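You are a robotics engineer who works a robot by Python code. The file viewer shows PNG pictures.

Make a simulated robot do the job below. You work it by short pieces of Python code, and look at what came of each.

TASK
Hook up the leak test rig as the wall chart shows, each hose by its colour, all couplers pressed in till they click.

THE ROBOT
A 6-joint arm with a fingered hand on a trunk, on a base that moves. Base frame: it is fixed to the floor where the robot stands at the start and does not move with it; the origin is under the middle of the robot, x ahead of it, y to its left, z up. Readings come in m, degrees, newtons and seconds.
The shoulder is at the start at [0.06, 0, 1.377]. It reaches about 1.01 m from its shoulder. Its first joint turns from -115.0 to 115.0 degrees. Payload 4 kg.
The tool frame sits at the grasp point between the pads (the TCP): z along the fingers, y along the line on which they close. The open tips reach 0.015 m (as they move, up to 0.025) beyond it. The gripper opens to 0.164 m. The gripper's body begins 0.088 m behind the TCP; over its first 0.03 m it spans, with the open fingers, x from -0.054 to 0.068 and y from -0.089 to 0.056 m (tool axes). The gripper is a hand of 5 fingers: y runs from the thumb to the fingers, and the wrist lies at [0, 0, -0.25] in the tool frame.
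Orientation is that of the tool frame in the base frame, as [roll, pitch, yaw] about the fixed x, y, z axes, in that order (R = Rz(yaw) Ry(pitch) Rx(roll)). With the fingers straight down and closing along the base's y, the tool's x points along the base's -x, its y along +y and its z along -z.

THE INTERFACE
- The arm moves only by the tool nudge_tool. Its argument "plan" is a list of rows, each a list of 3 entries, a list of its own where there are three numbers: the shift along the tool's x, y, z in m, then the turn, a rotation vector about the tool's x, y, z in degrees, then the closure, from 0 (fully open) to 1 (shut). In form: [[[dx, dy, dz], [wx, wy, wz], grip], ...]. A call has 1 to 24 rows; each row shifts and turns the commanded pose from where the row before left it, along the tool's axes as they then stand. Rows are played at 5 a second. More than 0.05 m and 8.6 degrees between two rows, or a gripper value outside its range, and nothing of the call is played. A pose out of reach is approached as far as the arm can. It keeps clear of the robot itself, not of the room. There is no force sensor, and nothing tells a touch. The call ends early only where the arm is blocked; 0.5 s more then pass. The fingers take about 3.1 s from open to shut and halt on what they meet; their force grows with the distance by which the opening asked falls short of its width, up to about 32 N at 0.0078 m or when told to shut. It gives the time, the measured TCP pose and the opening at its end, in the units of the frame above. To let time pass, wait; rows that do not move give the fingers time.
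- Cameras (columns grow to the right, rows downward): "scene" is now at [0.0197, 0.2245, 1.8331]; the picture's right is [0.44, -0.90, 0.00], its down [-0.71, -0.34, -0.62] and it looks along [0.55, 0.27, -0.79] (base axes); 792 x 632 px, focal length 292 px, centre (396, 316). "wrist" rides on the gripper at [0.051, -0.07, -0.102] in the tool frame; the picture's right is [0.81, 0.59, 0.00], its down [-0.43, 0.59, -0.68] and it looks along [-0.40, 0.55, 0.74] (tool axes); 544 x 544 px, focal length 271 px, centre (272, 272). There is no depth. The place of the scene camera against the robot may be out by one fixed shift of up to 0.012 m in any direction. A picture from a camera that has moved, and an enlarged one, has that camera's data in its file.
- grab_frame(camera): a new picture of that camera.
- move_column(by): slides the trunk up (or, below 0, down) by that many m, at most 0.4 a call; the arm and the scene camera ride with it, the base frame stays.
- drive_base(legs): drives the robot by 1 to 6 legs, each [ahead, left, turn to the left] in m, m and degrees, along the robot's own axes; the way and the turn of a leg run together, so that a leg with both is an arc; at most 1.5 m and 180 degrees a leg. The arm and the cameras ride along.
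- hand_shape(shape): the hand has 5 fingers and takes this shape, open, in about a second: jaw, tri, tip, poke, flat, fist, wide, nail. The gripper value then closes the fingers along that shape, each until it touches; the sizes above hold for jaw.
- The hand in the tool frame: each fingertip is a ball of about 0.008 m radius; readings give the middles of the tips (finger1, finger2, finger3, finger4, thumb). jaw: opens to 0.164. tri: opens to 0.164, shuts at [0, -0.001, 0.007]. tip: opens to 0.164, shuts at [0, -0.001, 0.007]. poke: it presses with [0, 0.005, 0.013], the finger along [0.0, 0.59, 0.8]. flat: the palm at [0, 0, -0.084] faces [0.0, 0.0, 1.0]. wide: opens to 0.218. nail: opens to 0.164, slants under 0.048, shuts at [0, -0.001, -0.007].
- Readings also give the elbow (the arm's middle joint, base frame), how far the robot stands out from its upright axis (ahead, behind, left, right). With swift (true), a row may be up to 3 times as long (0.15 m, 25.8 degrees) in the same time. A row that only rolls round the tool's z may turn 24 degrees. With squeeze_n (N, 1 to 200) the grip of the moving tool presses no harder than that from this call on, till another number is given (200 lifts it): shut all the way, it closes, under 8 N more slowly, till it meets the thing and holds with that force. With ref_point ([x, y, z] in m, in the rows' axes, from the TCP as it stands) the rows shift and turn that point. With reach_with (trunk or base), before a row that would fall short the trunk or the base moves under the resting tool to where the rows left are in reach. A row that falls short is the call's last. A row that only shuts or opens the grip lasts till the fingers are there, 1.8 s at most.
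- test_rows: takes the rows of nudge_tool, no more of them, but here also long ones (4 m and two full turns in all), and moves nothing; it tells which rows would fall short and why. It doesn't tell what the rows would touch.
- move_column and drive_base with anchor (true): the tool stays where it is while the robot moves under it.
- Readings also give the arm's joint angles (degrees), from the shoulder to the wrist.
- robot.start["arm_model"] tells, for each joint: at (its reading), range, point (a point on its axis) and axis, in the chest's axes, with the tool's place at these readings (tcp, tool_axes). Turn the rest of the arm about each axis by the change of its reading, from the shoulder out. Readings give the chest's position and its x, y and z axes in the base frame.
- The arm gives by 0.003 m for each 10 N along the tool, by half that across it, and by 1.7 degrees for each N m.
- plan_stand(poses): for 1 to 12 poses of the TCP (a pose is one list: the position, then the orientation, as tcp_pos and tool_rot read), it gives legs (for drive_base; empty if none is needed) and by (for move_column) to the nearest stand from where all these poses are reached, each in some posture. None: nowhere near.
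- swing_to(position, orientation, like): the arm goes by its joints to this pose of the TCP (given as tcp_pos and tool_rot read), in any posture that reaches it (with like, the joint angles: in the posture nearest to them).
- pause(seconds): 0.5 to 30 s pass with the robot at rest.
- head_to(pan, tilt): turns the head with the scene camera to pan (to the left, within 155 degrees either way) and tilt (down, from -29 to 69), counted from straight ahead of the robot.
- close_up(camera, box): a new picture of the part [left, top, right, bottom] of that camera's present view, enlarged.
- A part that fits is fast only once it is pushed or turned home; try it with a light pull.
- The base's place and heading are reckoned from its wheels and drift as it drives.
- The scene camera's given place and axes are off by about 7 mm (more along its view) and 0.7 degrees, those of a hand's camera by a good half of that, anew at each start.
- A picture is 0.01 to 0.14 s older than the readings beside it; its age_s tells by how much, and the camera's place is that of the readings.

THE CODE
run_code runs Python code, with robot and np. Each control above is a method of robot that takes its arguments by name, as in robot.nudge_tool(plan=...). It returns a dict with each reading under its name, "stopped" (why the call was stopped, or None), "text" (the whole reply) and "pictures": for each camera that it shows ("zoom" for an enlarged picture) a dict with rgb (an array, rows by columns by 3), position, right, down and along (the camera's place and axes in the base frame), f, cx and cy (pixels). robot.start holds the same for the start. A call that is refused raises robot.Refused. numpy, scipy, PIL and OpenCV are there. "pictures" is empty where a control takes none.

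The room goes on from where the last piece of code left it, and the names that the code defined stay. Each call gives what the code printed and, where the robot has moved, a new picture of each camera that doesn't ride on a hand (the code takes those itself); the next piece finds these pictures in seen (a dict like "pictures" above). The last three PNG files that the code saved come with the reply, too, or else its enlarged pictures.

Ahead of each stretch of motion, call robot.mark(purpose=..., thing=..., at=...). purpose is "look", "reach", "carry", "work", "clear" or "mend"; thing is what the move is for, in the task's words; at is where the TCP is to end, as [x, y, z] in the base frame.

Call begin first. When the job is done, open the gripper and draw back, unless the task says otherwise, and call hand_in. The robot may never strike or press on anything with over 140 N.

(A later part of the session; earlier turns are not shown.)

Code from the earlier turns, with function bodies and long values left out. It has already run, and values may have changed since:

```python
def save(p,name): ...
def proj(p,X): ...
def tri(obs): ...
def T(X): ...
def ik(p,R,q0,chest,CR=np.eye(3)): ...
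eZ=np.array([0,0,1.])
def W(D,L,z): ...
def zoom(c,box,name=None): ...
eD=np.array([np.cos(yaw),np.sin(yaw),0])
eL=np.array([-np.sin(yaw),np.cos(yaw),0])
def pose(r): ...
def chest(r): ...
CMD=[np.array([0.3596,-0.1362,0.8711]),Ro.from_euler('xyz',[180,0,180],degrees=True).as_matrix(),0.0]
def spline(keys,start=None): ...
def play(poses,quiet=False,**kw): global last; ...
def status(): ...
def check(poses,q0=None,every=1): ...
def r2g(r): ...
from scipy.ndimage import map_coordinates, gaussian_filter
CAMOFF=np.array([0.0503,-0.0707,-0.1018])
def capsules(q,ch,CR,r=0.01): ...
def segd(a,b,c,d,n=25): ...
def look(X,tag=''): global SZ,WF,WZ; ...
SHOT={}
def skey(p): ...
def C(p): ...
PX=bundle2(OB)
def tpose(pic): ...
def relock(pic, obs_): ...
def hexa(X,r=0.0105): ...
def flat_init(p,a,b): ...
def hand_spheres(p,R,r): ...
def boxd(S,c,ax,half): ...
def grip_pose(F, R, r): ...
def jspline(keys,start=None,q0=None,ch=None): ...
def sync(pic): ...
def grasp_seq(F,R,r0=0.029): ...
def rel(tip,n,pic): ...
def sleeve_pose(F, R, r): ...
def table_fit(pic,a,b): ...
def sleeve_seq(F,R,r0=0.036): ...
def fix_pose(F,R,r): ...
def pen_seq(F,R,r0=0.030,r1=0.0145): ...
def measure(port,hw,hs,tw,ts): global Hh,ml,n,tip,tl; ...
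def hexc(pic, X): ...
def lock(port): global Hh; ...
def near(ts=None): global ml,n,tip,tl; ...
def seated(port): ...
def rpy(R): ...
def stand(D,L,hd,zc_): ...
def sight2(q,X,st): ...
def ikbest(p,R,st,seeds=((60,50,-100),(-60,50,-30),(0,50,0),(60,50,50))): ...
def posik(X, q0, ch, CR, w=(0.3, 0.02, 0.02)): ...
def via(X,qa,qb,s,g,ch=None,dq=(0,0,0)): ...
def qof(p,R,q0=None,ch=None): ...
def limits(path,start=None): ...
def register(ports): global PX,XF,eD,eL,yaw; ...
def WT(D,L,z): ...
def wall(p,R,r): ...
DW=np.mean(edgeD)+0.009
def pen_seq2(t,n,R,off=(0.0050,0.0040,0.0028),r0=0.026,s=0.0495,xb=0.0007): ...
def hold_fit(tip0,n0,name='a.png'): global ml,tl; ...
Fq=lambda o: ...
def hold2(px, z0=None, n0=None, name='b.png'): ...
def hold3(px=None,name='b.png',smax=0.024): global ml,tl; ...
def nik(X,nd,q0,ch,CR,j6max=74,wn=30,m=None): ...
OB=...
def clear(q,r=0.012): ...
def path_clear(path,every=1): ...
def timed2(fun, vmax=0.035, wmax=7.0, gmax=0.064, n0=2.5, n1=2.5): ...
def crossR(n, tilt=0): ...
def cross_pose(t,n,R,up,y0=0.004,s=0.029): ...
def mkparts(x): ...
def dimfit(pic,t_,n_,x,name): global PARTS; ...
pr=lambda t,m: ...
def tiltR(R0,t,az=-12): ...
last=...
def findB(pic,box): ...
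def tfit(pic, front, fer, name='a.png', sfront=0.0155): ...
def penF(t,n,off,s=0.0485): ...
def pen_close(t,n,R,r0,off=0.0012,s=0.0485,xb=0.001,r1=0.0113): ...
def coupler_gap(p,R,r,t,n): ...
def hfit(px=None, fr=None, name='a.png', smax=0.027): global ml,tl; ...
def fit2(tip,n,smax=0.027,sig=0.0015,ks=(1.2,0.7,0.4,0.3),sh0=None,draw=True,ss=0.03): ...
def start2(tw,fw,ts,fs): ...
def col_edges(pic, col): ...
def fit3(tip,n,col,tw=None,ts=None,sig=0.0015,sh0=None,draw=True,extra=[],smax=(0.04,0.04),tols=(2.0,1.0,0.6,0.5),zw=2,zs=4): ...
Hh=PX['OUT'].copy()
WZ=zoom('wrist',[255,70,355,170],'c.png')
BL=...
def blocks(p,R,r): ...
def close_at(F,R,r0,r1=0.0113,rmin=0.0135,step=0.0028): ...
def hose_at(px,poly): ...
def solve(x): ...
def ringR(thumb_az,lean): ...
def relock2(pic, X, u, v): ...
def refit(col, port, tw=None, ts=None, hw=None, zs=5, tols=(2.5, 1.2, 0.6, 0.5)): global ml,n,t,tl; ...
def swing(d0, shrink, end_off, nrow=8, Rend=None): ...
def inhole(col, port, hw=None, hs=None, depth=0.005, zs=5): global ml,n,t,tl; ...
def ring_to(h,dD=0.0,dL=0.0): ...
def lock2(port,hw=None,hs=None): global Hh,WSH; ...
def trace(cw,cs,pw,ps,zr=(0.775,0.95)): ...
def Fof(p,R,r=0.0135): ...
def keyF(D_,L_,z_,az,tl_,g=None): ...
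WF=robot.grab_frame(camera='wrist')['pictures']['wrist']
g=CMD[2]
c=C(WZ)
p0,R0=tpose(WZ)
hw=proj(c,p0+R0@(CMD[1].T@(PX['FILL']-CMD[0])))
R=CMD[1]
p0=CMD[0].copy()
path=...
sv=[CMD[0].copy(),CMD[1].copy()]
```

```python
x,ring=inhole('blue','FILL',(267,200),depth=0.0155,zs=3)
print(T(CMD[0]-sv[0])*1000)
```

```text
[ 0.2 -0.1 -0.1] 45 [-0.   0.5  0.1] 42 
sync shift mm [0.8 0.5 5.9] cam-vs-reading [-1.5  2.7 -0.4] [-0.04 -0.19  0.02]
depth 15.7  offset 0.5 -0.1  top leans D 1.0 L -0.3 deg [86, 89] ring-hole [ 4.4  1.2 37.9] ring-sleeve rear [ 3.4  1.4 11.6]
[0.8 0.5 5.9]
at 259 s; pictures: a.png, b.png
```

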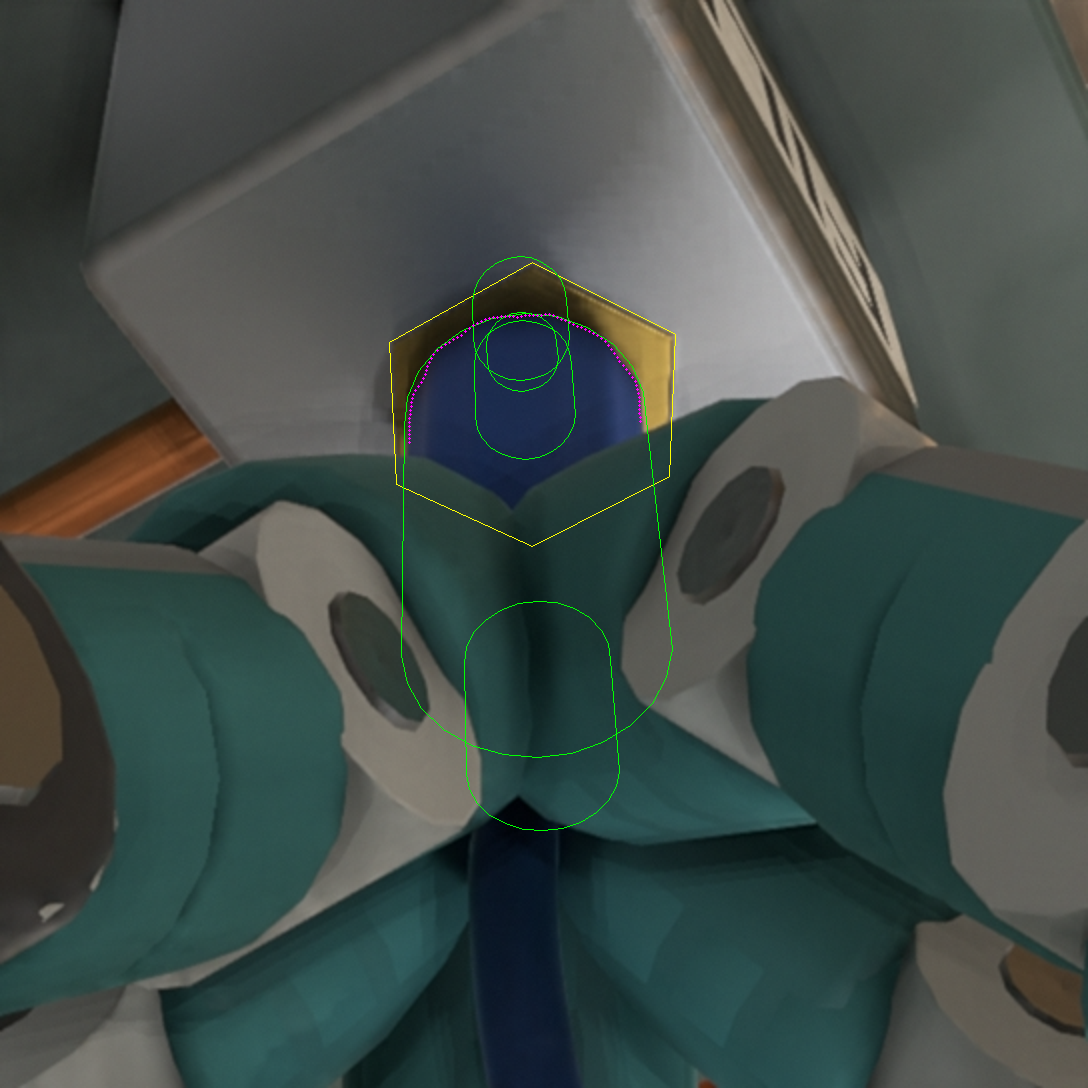

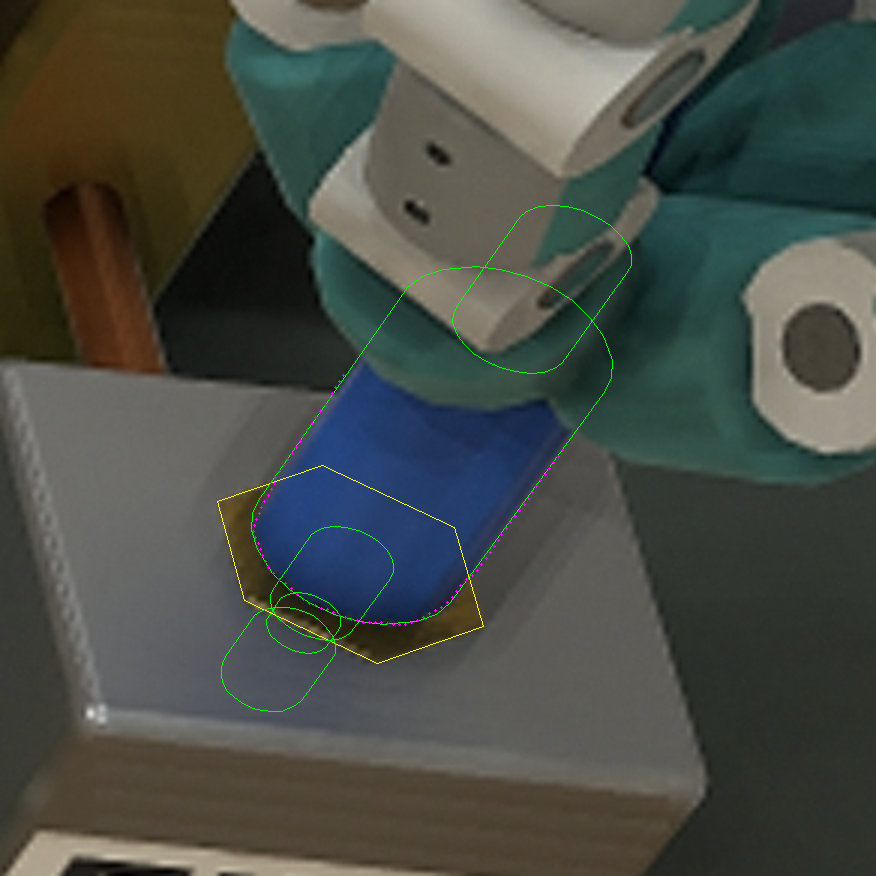

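```python
CMD[0],CMD[1]=sv[0].copy(),sv[1].copy();R=CMD[1];p0=CMD[0].copy()
path=[(p0+W(-0.0004,0,0.004),R,1.0),(p0+W(-0.0008,0,0.0078),R,1.0),(p0+W(-0.001,0,0.0102),R,1.0)]
robot.mark(purpose='work',thing='pull test, blue coupler in FILL',at=list(path[-1][0]))
play(path)
sv=[CMD[0].copy(),CMD[1].copy()]
look(Hh+eZ*0.014)
x,ring=inhole('blue','FILL',(267,200),depth=0.0155,zs=3)
print(T(CMD[0]-sv[0])*1000);CMD[0],CMD[1]=sv[0].copy(),sv[1].copy()
z2=zoom('scene',[490,200,640,320],'c.png')
```

```text
t 260.1 tcp [ 0.7131 -0.1117  0.8897] err mm [ 0.2 -0.2 -1.1] deg [0.03 0.08 0.09] gap 0.004 q [1.3, 49.6, 0.0, 58.5, 2.9, 73.3, -113.7] chest [-0.0286, 0.0977, 1.0312]
 tips r [ 9.6  9.  10.   9.6  8.9] z [6.  6.3 6.6 7.4 5.8] az [ -21.   48.  125. -160.  -91.]
[ 0.2 -0.1 -0.1] 46 [0.3 0.8 0.2] 46 
sync shift mm [-0.6  0.4 -1.1] cam-vs-reading [-0.8  0.6  0. ] [ 0.08  0.02 -0.01]
depth 15.8  offset 0.1 -0.0  top leans D -1.0 L -0.9 deg [93, 90] ring-hole [ 2.2  0.6 40.8] ring-sleeve rear [ 2.6  1.  14.6]
[-0.6  0.4 -1.1]
at 260 s; pictures: scene, a.png, b.png, c.png
```

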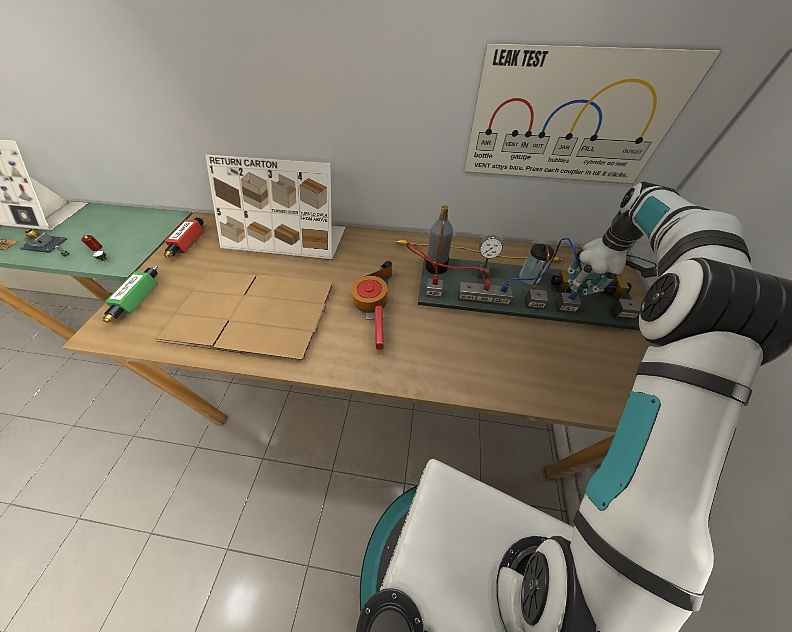

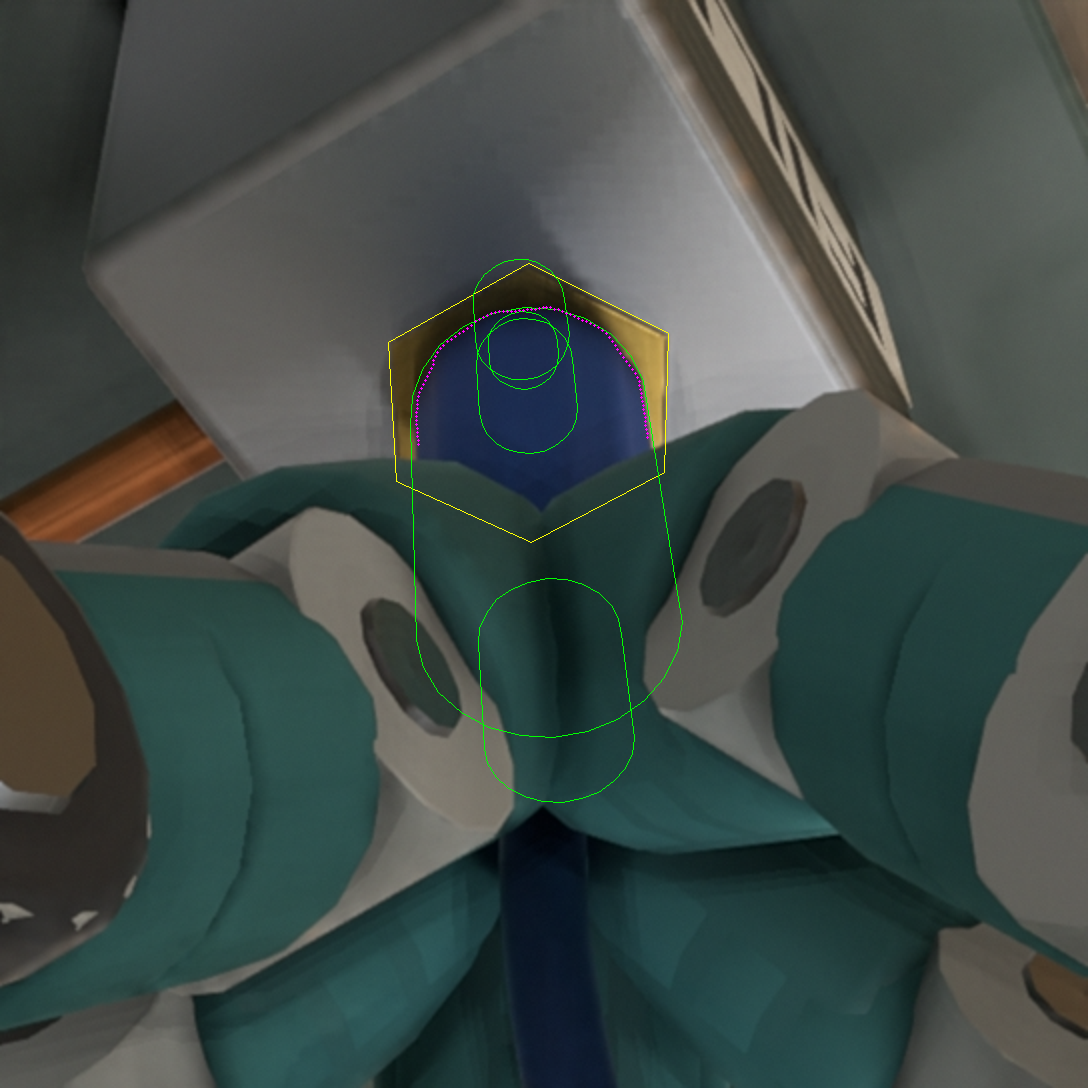

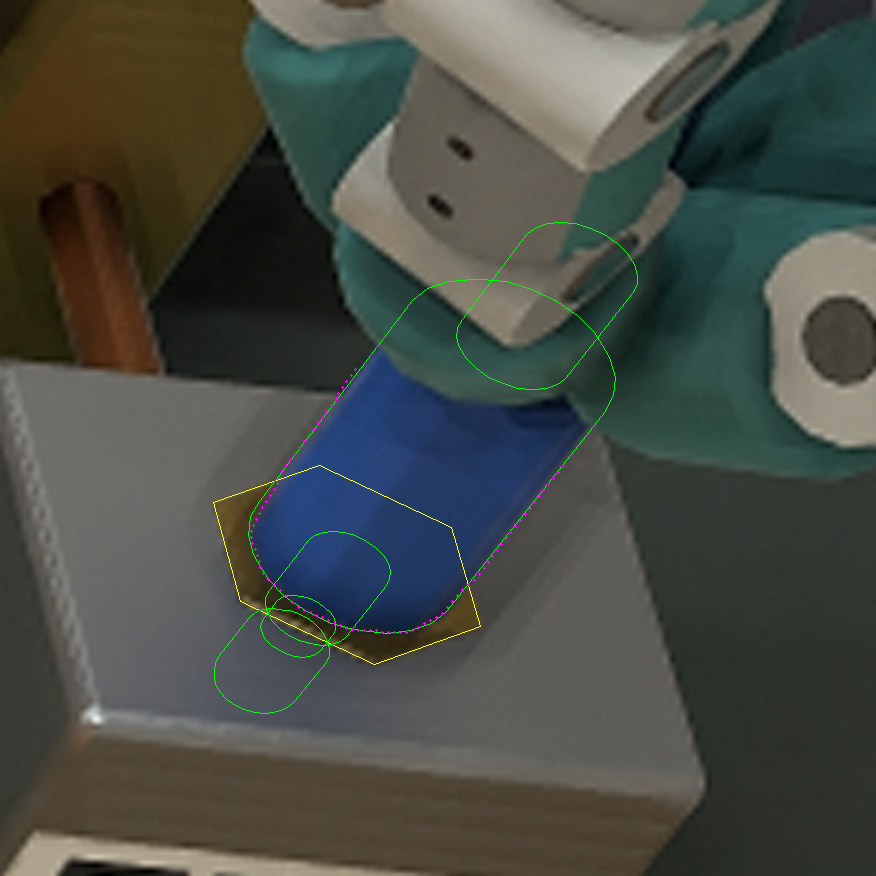

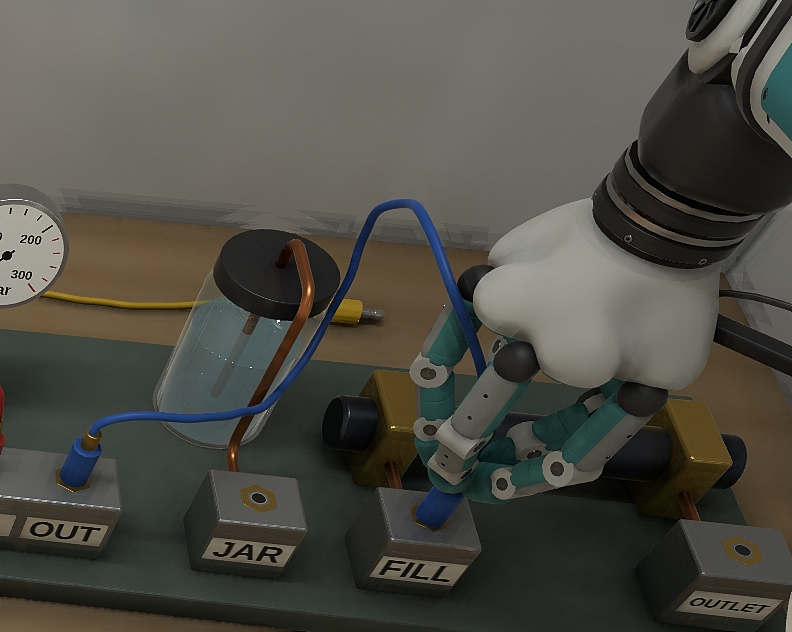

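```python
save(WF,'a.png')
def bluepts(pic,col='blue'):
    g=gaussian_filter(np.asarray(pic['rgb']).astype(float),(0.7,0.7,0))+2;s=g.sum(2);v=(g[...,2]-np.maximum(g[...,0],g[...,1]*0.95))/s
    return v>0.14
m=bluepts(WF);ys,xs=np.nonzero(m)
for x0 in list(range(190,260,10))+list(range(310,400,10)):
    k=(np.abs(xs-x0)<1)&(ys>300);print(x0,np.round(ys[k].mean(),1) if k.any() else None,end='; ')
```

```text
190 None; 200 None; 210 344.0; 220 339.0; 230 335.5; 240 334.0; 250 332.5; 310 406.8; 320 351.5; 330 356.0; 340 361.5; 350 367.5; 360 None; 370 None; 380 None; 390 None;
at 260 s; pictures: a.png
```

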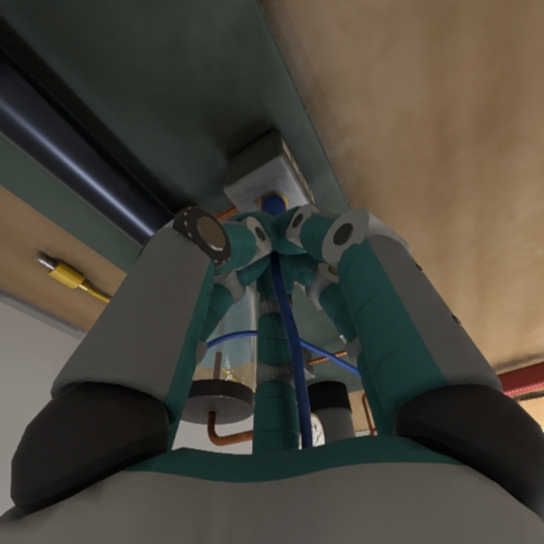

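```python
pw=[(400,398),(360,374),(350,367.5),(340,361.5),(330,356),(320,351),(302,342),(275,335),(250,332.5),(240,334),(230,335.5),(220,339),(210,344),(195,356),(180,375)]
P1=trace(C(WF),C(z2),pw,[(120,418),(150,415),(180,416),(210,416),(240,413),(262,407),(282,388),(300,365),(318,332),(335,300)],zr=(0.8,1.0))
pw=[(275,255),(281,290),(291,330),(299,370),(304,410),(308,448),(312,500),(315,560)]
P2=trace(C(WF),C(z2),pw,[(480,365),(468,330),(455,295),(440,255)],zr=(0.85,1.1))
```

```text
(120, 418) [0.7543 0.051  0.85  ] 0.1
(150, 415) [0.7602 0.0335 0.849 ] 0.1
(180, 416) [0.7455 0.0238 0.8645] 0.1
(210, 416) [0.7352 0.0131 0.8765] 0.1
(240, 413) [ 0.7399 -0.0033  0.8765] 0.1
(262, 407) [ 0.7496 -0.0173  0.8735] 0.2
(282, 388) [ 0.7725 -0.0334  0.868 ] 0.1
(300, 365) [ 0.7907 -0.0452  0.87  ] 0.0
(318, 332) [ 0.8078 -0.0535  0.8805] 0.5
(335, 300) [ 0.819  -0.0587  0.895 ] 0.4
(480, 365) [ 0.7151 -0.0885  0.9475] 0.7
(468, 330) [ 0.7211 -0.0766  0.9635] 0.8
(455, 295) [ 0.7271 -0.0646  0.979 ] 0.5
(440, 255) [ 0.7375 -0.0531  0.9935] 13.2
at 260 s; pictures: none, as the robot has not moved
```

```python
zw=zoom('wrist',[25,225,125,325],'a.png')
S=robot.grab_frame(camera='scene')['pictures']['scene'];u,v=proj(C(S),W(0.937,-0.125,0.788));zs_=zoom('scene',[u-22,v-17.5,u+22,v+17.5],'b.png')
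print(OB); print(CAMOFF,DW,BL)
```

```text
{'bottle': ((0.834, 0.279, 0.79), (0.834, 0.279, 0.985), 0.036), 'gauge': ((0.805, 0.128, 0.8), (0.805, 0.128, 0.91), 0.038), 'jar': ((0.83, -0.022, 0.8), (0.83, -0.022, 0.91), 0.038), 'cyl': ((0.8, -0.1, 0.82), (0.8, -0.29, 0.82), 0.032), 'AIR': ((0.7105, np.float64(0.2781), 0.84), (0.7105, np.float64(0.2781), 0.895), 0.008), 'IN': ((0.7105, np.float64(0.1284), 0.84), (0.7105, np.float64(0.1284), 0.895), 0.008), 'pipe': ((0.785, -0.022, 0.82), (0.785, -0.022, 0.94), 0.004)}
[ 0.0503 -0.0707 -0.1018] 1.0322804218617494 {'man': (0.7105, 0.128, 0.0205, 0.075), 'JARb': (0.7103, -0.0216, 0.0205, 0.0205), 'FILLb': (0.7101, -0.1115, 0.0205, 0.0205), 'OUTLb': (0.7098, -0.2714, 0.0205, 0.0205), 'AIRb': (0.7108, 0.278, 0.0205, 0.0205)}
at 260 s; pictures: a.png, b.png
```

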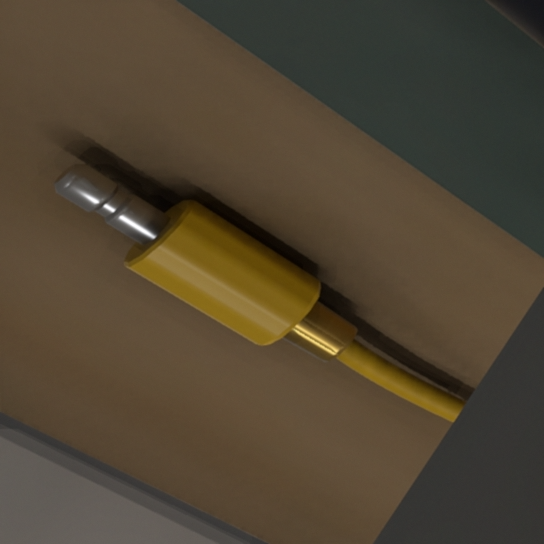

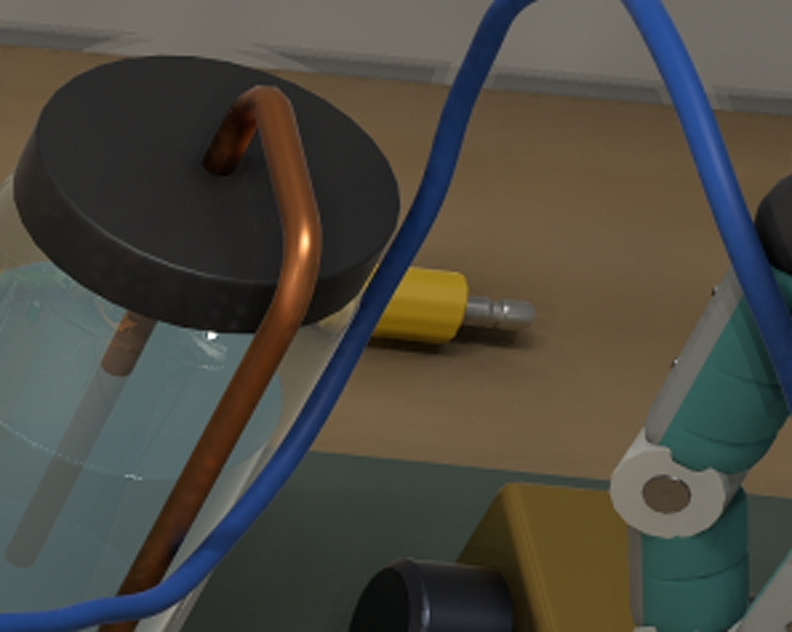

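```python
tY,nY=tfit(zw,(157,237),(340,345),'a.png')
print(T(tri([(C(zw),58,180),(C(zs_),534,317)])[0]))
for nm,pic in (('w',zw),('s',zs_)):
    g=np.asarray(pic['rgb']).astype(float)+2;s=g.sum(2);v=(np.minimum(g[...,0],g[...,1]*1.25)-g[...,2])/s
    for px in ([(225,275),(200,225),(150,255),(300,290),(330,330),(100,400),(400,385)] if nm=='w' else [(430,300),(430,335),(600,200),(570,520)]): print(nm,px,g[px[1],px[0]],round(v[px[1],px[0]],2))
ch0=chest(last);chF=(ch0[0]+np.array([0.224,-0.04,0]),ch0[1])
def clear2(q,r,ch):
    cp=capsules(q,*ch,r);o={k:round(float(min(segd(a,b,W(*A),W(*B))-rr-rb for a,b,rr in cp))*1000) for k,(A,B,rb) in OB.items()}
    o['back']=round(float(min(DW-max(a@eD,b@eD)-rr for a,b,rr in cp))*1000);o['right']=round(float(min(min(a@eL,b@eL)-rr+0.405 for a,b,rr in cp))*1000);return o
for nm,R in (('thumb front',crossR(-nY)),('thumb back',crossR(nY))):
    P=tY-nY*0.029;P[2]=0.795;q,e=ik(P,R,[-2,58,0,55,0,66,0 if nm=='thumb front' else 165],*chF);print(nm,np.round(q),e,clear2(q,0.03,chF),'camera',T(P+R@CAMOFF))
```

```text
len 0.0516
tip [ 0.9449 -0.1517  0.785 ] axis [-0.0232 -0.9997  0.0019] sleeve mid [ 0.9456 -0.1232  0.7849] ferrule [ 0.9461 -0.1037  0.7849] 235
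[ 0.9385 -0.153   0.7906]
w (225, 275) [125.  98.  26.] 0.39
w (200, 225) [99. 74.  9.] 0.46
w (150, 255) [153. 127.  72.] 0.23
w (300, 290) [101.  76.  10.] 0.45
w (330, 330) [76. 54. 21.] 0.31
w (100, 400) [92. 73. 52.] 0.18
w (400, 385) [135. 107.  34.] 0.36
s (430, 300) [156. 124.  39.] 0.36
s (430, 335) [96. 71.  9.] 0.45
s (600, 200) [106.  87.  60.] 0.18
s (570, 520) [100.  79.  37.] 0.29
thumb front [-8. 56.  0. 61.  0. 63. -7.] 2.1533295909125374e-05 {'bottle': 295, 'gauge': 151, 'jar': 6, 'cyl': 45, 'AIR': 356, 'IN': 228, 'pipe': 76, 'back': 27, 'right': 216} camera [ 0.8761 -0.0708  0.8968]
thumb back [ -8.  56.   0.  61.   0.  63. 172.] 2.0099462313281435 {'bottle': 316, 'gauge': 186, 'jar': 46, 'cyl': 55, 'AIR': 379, 'IN': 268, 'pipe': 116, 'back': -5, 'right': 210} camera [ 1.0151 -0.1746  0.8968]
at 260 s; pictures: a.png
```

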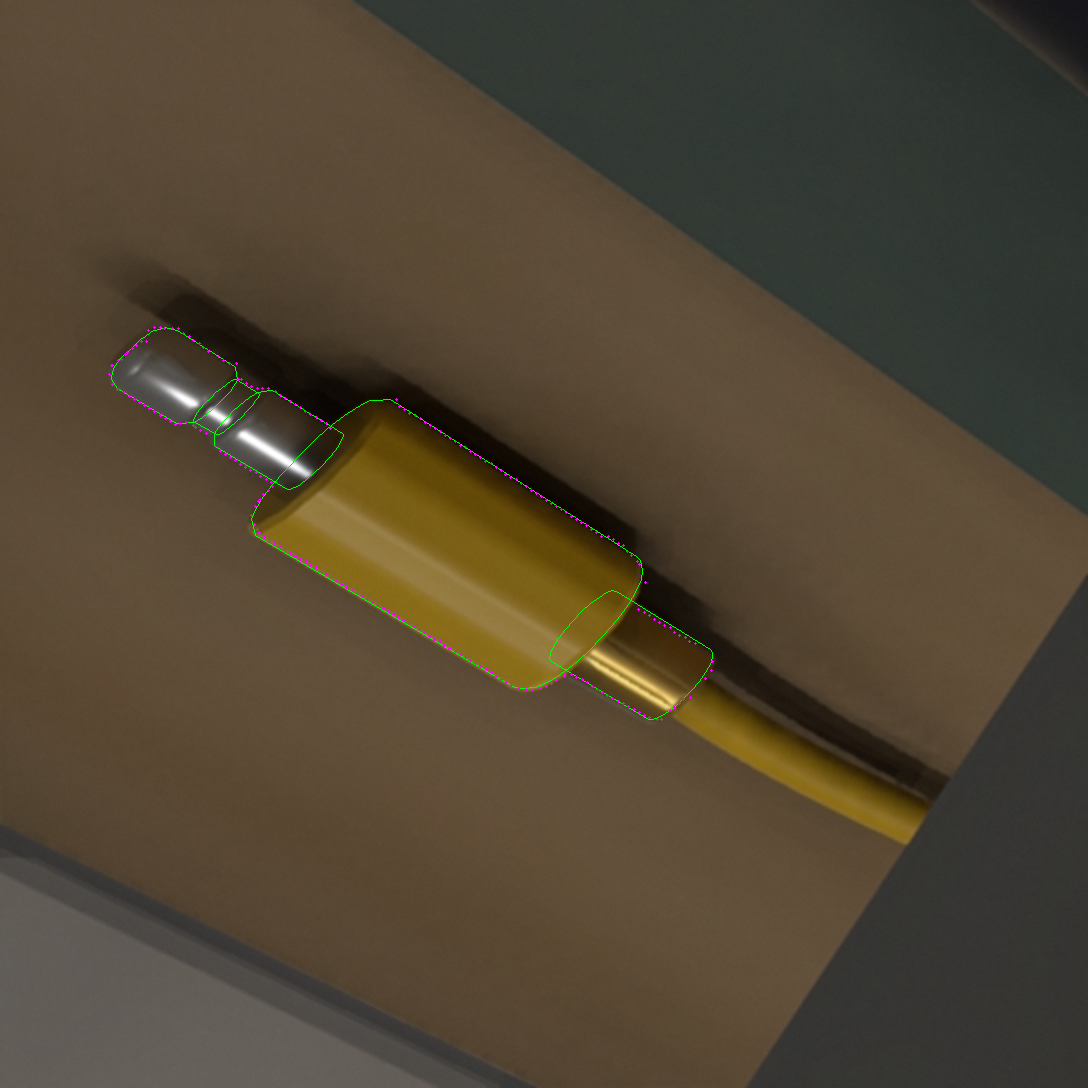

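```python
R=CMD[1];p0=CMD[0].copy()
robot.mark(purpose='work',thing='pull test, blue coupler in FILL',at=list(p0+eZ*0.0032))
play([(p0+eZ*0.0016,R,1.0),(p0+eZ*0.0032,R,1.0)])
sv=[CMD[0].copy(),CMD[1].copy()]
look(Hh+eZ*0.014)
x,ring=inhole('blue','FILL',(267,200),depth=0.0155,zs=3)
print(T(CMD[0]-sv[0])*1000);CMD[0],CMD[1]=sv[0].copy(),sv[1].copy()
```

```text
t 260.9 tcp [ 0.7138 -0.1113  0.8925] err mm [ 0.8  0.1 -1.5] deg [0.03 0.08 0.19] gap 0.0036 q [1.2, 49.6, 0.0, 58.2, 2.9, 73.6, -113.6] chest [-0.0283, 0.0975, 1.0314]
 tips r [9.6 9.  8.8 9.6 9.6] z [6.  6.3 5.9 7.4 7.7] az [ -21.   48.  126. -160.  -89.]
[ 0.2 -0.2 -0.1] 46 [ 0.2 -0.3 -0.1] 48 
sync shift mm [ 0.5  1.  -2. ] cam-vs-reading [-0.3  0.8 -0.4] [-0.01  0.07 -0.05]
depth 15.8  offset 0.1 -0.0  top leans D -0.1 L -0.4 deg [105, 94] ring-hole [ 3.1  0.8 42.9] ring-sleeve rear [ 3.1  1.  16.6]
[ 0.5  1.  -2. ]
at 261 s; pictures: scene, c.png, a.png, b.png
```

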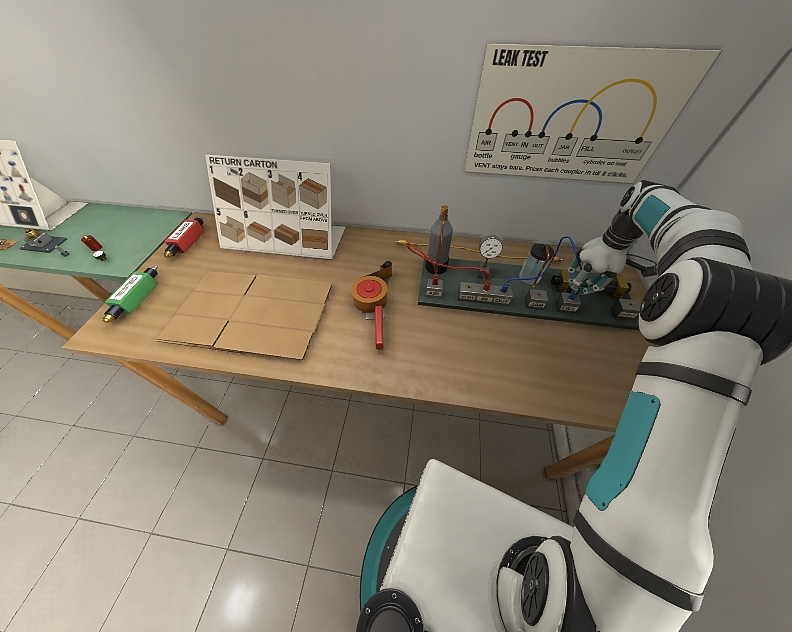

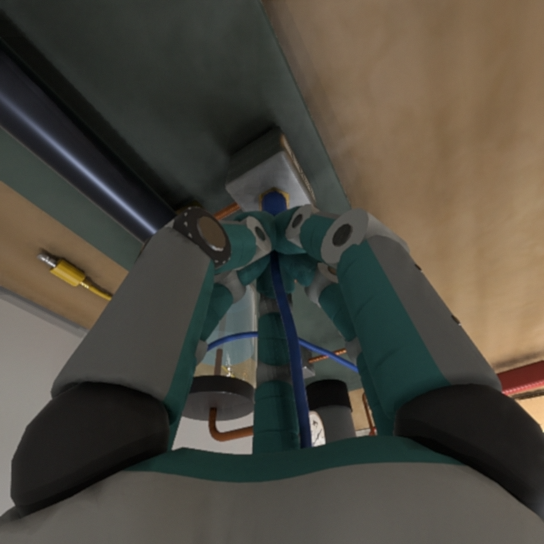

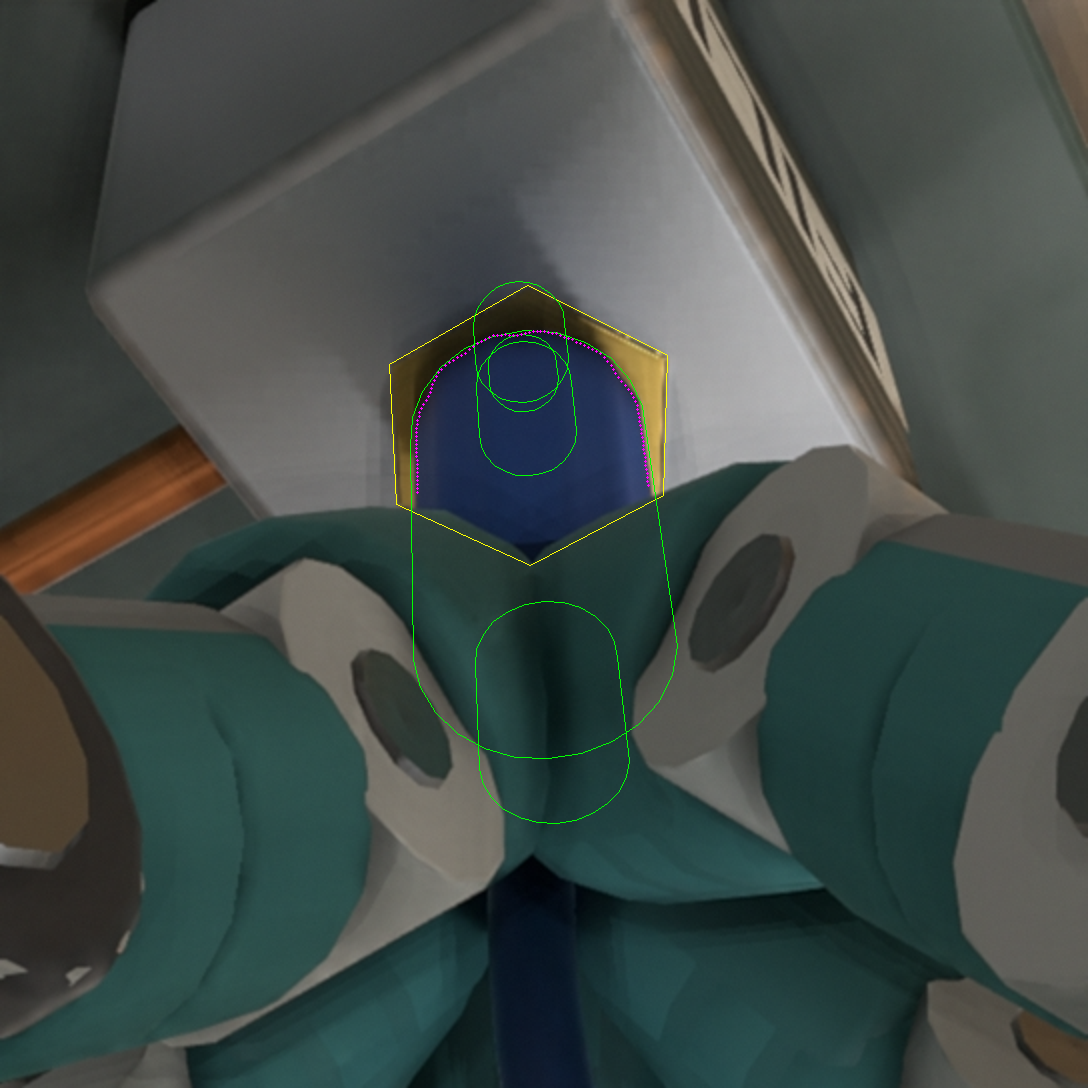

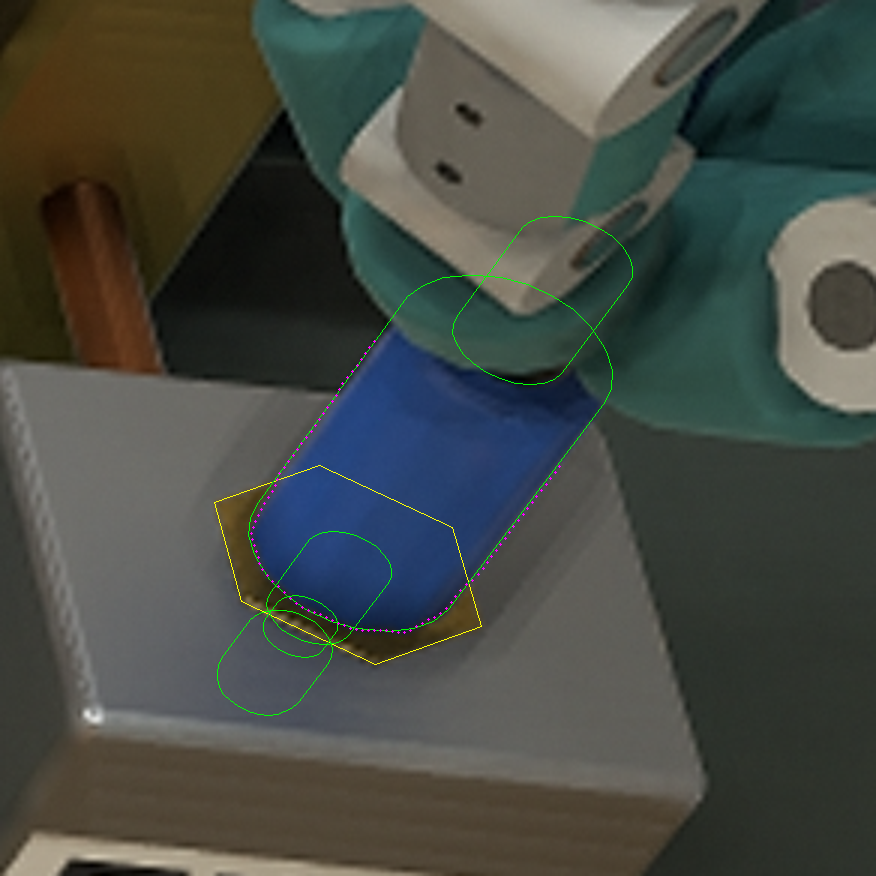

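```python
R=CMD[1];p0=CMD[0].copy();Rc=crossR(-nY);g30=r2g(0.030)
keys=[(p0+W(0,-0.001,0.002),R,r2g(0.017)),(p0+W(0.001,-0.010,0.016),R,r2g(0.025)),(W(0.713,-0.155,0.935),ringR(-100,2),g30),(W(0.712,-0.20,0.945),Rc,g30)]
f=spline(keys);path=timed2(f,vmax=0.02,wmax=7.5,gmax=0.06,n0=2,n1=3)
ok=limits(path);print(np.round(path_clear(path)));check(path,every=3)
```

```text
rows 20 0.019 7.09
short 14 1.1
short 15 1.6
short 16 2.1
short 17 2.5
short 18 2.7
short 19 2.7
least clearance mm {'bottle': 314, 'gauge': 160, 'jar': 55, 'cyl': 55, 'AIR': 332, 'IN': 185, 'pipe': 51, 'back': 250, 'right': 137}
[  7.  52.   0.  46.   0.  81. -22.]
0 [ 0.713  -0.1115  0.8941] [   1.   49.   58.    3.   74. -114.] 0.0 0.99
3 [ 0.7134 -0.1163  0.9026] [   2.   49.   57.    3.   75. -114.] 0.0 0.83
6 [ 0.713 -0.155  0.935] [   4.   50.   52.    2.   79. -101.] 0.0 0.73
9 [ 0.7126 -0.1724  0.9396] [  5.  51.  49.   2.  80. -81.] 0.0 0.73
12 [ 0.7123 -0.1872  0.9428] [  6.  52.  47.   1.  81. -61.] 0.0 0.73
14 [ 0.7121 -0.1945  0.9441] [  7.  52.  46.   1.  81. -47.] 1.1 0.73
15 [ 0.7121 -0.1971  0.9446] [  7.  52.  46.   0.  81. -40.] 1.6 0.73
16 [ 0.712  -0.1989  0.9448] [  7.  52.  46.   0.  81. -33.] 2.1 0.73
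17 [ 0.712  -0.1998  0.945 ] [  7.  52.  46.   0.  81. -27.] 2.5 0.73
18 [ 0.712 -0.2    0.945] [  7.  52.  46.   0.  81. -23.] 2.7 0.73
19 [ 0.712 -0.2    0.945] [  7.  52.  46.   0.  81. -22.] 2.7 0.73
at 261 s; pictures: none, as the robot has not moved
```

```python
keys=[(p0+W(0,-0.001,0.002),R,r2g(0.017)),(p0+W(0.001,-0.010,0.016),R,r2g(0.025)),(W(0.712,-0.155,0.932),ringR(-100,2),g30),(W(0.70,-0.20,0.94),tiltR(Rc,3),g30)]
f=spline(keys);path=timed2(f,vmax=0.02,wmax=7.5,gmax=0.06,n0=2,n1=3)
ok=limits(path);print(np.round(path_clear(path)))
robot.mark(purpose='clear',thing='blue coupler in FILL',at=list(keys[-1][0]))
play(path)
WF=robot.grab_frame(camera='wrist')['pictures']['wrist'];save(WF,'a.png')
z2=zoom('scene',[490,200,640,320],'c.png')
```

```text
rows 19 0.02 7.49
least clearance mm {'bottle': 314, 'gauge': 160, 'jar': 55, 'cyl': 55, 'AIR': 332, 'IN': 185, 'pipe': 50, 'back': 252, 'right': 137}
[  8.  47.   0.  55.   1.  74. -23.]
t 265.4 tcp [ 0.7003 -0.2012  0.9399] err mm [ 0.3 -1.2 -0.1] deg [-0.05 -0.14 -0.07] gap 0.0445 q [7.7, 47.5, 0.0, 54.9, 0.6, 74.4, -23.0] chest [-0.029, 0.0973, 1.0315]
 tips r [30.  29.6 30.2 30.2 30.1] z [6.4 6.2 5.9 5.9 6.6] az [ -17.   54.  126. -162.  -90.]
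at 265 s; pictures: scene, a.png, c.png
```

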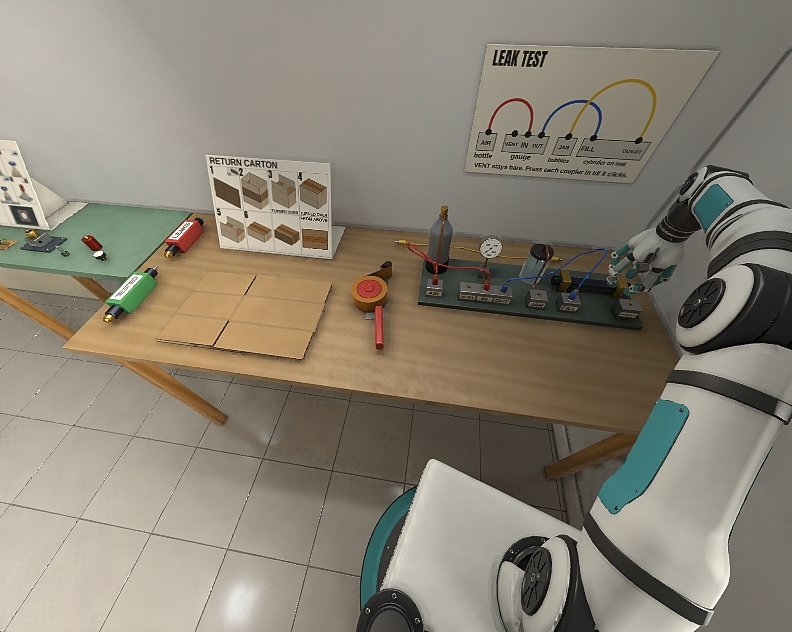

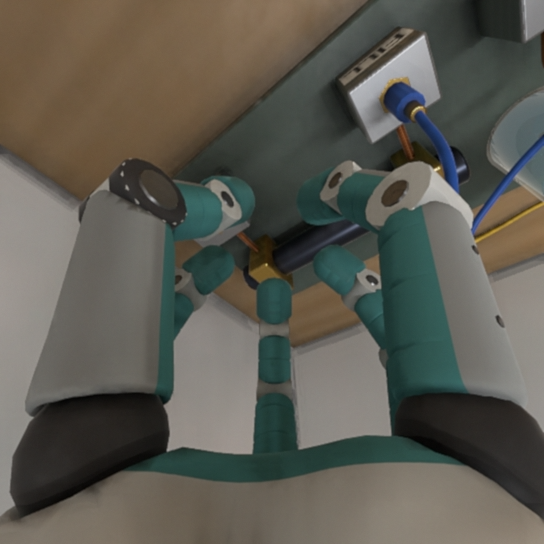

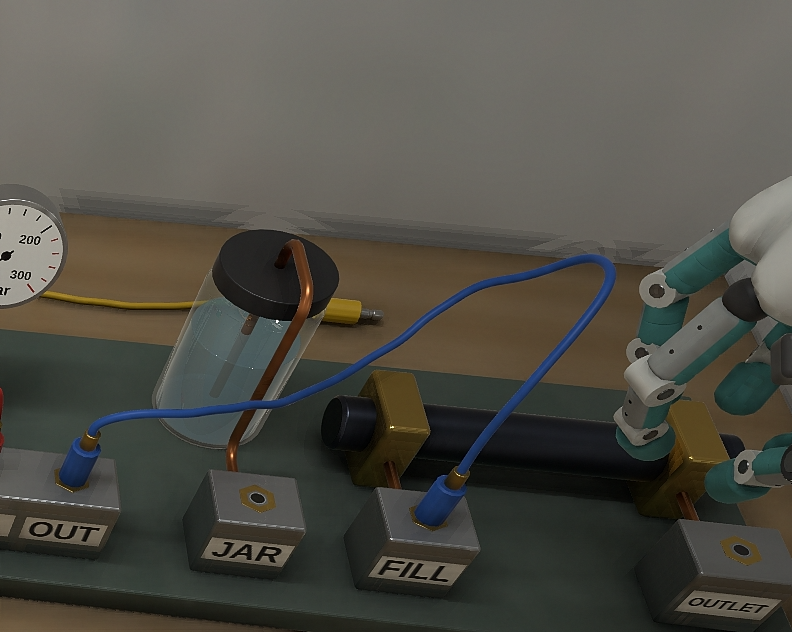

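```python
cw,cs=C(WF),C(z2)
pw=[(418,112),(430,127),(441,147),(450,170),(455,190),(458,215),(459,240),(458,270)]
P1=trace(cw,cs,pw,[(462,470),(480,440),(500,415),(530,380),(560,348),(585,318),(603,292),(611,272)],zr=(0.85,1.05))
pw=[(600,90),(570,118),(544,143),(523,163),(505,185),(488,208),(475,230),(465,255),(458,280)]
P2=trace(cw,cs,pw,[(280,402),(320,386),(360,366),(400,340),(440,307),(480,286),(520,277),(560,265),(590,258)],zr=(0.82,1.05))
zoom('wrist',[390,80,544,280],'a.png');
```

```text
(462, 470) [ 0.7091 -0.1104  0.881 ] 0.2
(480, 440) [ 0.7133 -0.1115  0.8995] 0.4
(500, 415) [ 0.7164 -0.1145  0.915 ] 0.6
(530, 380) [ 0.7215 -0.1199  0.9355] 0.4
(560, 348) [ 0.7287 -0.1277  0.9515] 0.7
(585, 318) [ 0.7371 -0.1347  0.9645] 10.0
(603, 292) [ 0.7461 -0.1404  0.974 ] 45.0
(611, 272) [ 0.7588 -0.1461  0.9765] 68.1
(280, 402) [ 0.7577 -0.0293  0.871 ] 6.5
(320, 386) [ 0.766  -0.0492  0.878 ] 0.3
(360, 366) [ 0.7879 -0.0751  0.876 ] 0.3
(400, 340) [ 0.8053 -0.097   0.8825] 0.3
(440, 307) [ 0.8209 -0.1157  0.8955] 0.4
(480, 286) [ 0.8175 -0.127   0.915 ] 4.7
(520, 277) [ 0.8005 -0.1332  0.9365] 20.7
(560, 265) [ 0.7885 -0.1405  0.9555] 42.7
(590, 258) [ 0.7804 -0.1467  0.9675] 60.2
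at 265 s; pictures: a.png
```

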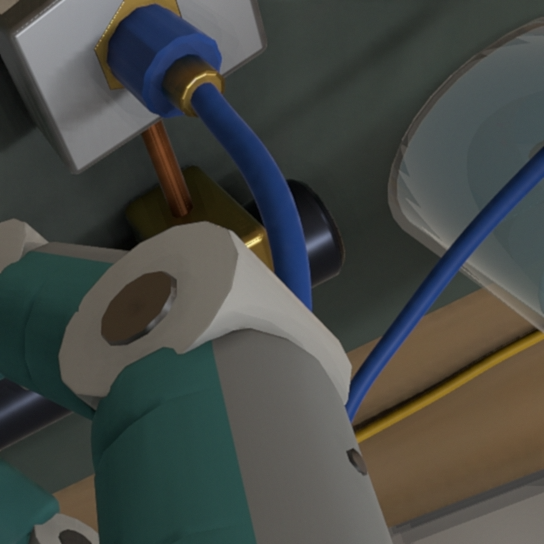

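```python
keys=[(W(0.695,-0.205,1.015),tiltR(Rc,6),g30)]
path=timed2(spline(keys),vmax=0.025,n0=2,n1=2);limits(path);print(np.round(path_clear(path)))
robot.mark(purpose='reach',thing='yellow hose, right coupler',at=list(W(0.941,-0.124,0.795)))
play(path)
last=robot.drive_base(legs=[[0.224,-0.04,0]]);print(last['stopped'],last['robot x, y, heading'])
CMD[0],CMD[1]=pose(last)
register(['VENT','JAR','OUTLET']);status()
WF=robot.grab_frame(camera='wrist')['pictures']['wrist'];save(WF,'a.png')
S=robot.grab_frame(camera='scene')['pictures']['scene'];u,v=proj(C(S),W(0.85,-0.13,0.88));z2=zoom('scene',[u-75,v-60,u+75,v+60],'c.png')
```

```text
rows 6 0.019 0.75
least clearance mm {'bottle': 402, 'gauge': 258, 'jar': 134, 'cyl': 100, 'AIR': 412, 'IN': 267, 'pipe': 141, 'back': 275, 'right': 134}
[  8.  43.   0.  53.   1.  79. -24.]
t 267.2 tcp [ 0.6945 -0.2063  1.0153] err mm [-0.5 -1.3  0.3] deg [-0.31  0.13 -0.19] gap 0.0445 q [8.7, 42.7, 0.0, 52.6, 1.7, 78.5, -24.3] chest [-0.0291, 0.0972, 1.0315]
 tips r [30.  29.6 30.2 30.2 30.1] z [6.4 6.2 5.9 5.9 6.6] az [ -17.   54.  126. -162.  -90.]
None [0.19, 0.0611, 0.2]
shift mm [-0.3  0.5 -0. ] turn -0.09 res [[-0.1, -0.1], [0.1, 0.1], [-0.0, -0.0]]
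t 269.6 tcp [ 0.8933 -0.3062  1.0143] err mm [0. 0. 0.] deg [0. 0. 0.] gap 0.0445 q [8.7, 42.8, 0.0, 52.6, 1.7, 78.5, -24.2] chest [0.1899, 0.0584, 1.0311]
 tips r [30.  29.6 30.2 30.2 30.1] z [6.4 6.2 5.9 5.9 6.6] az [ -17.   54.  126. -162.  -90.]
at 270 s; pictures: scene, a.png, c.png
```

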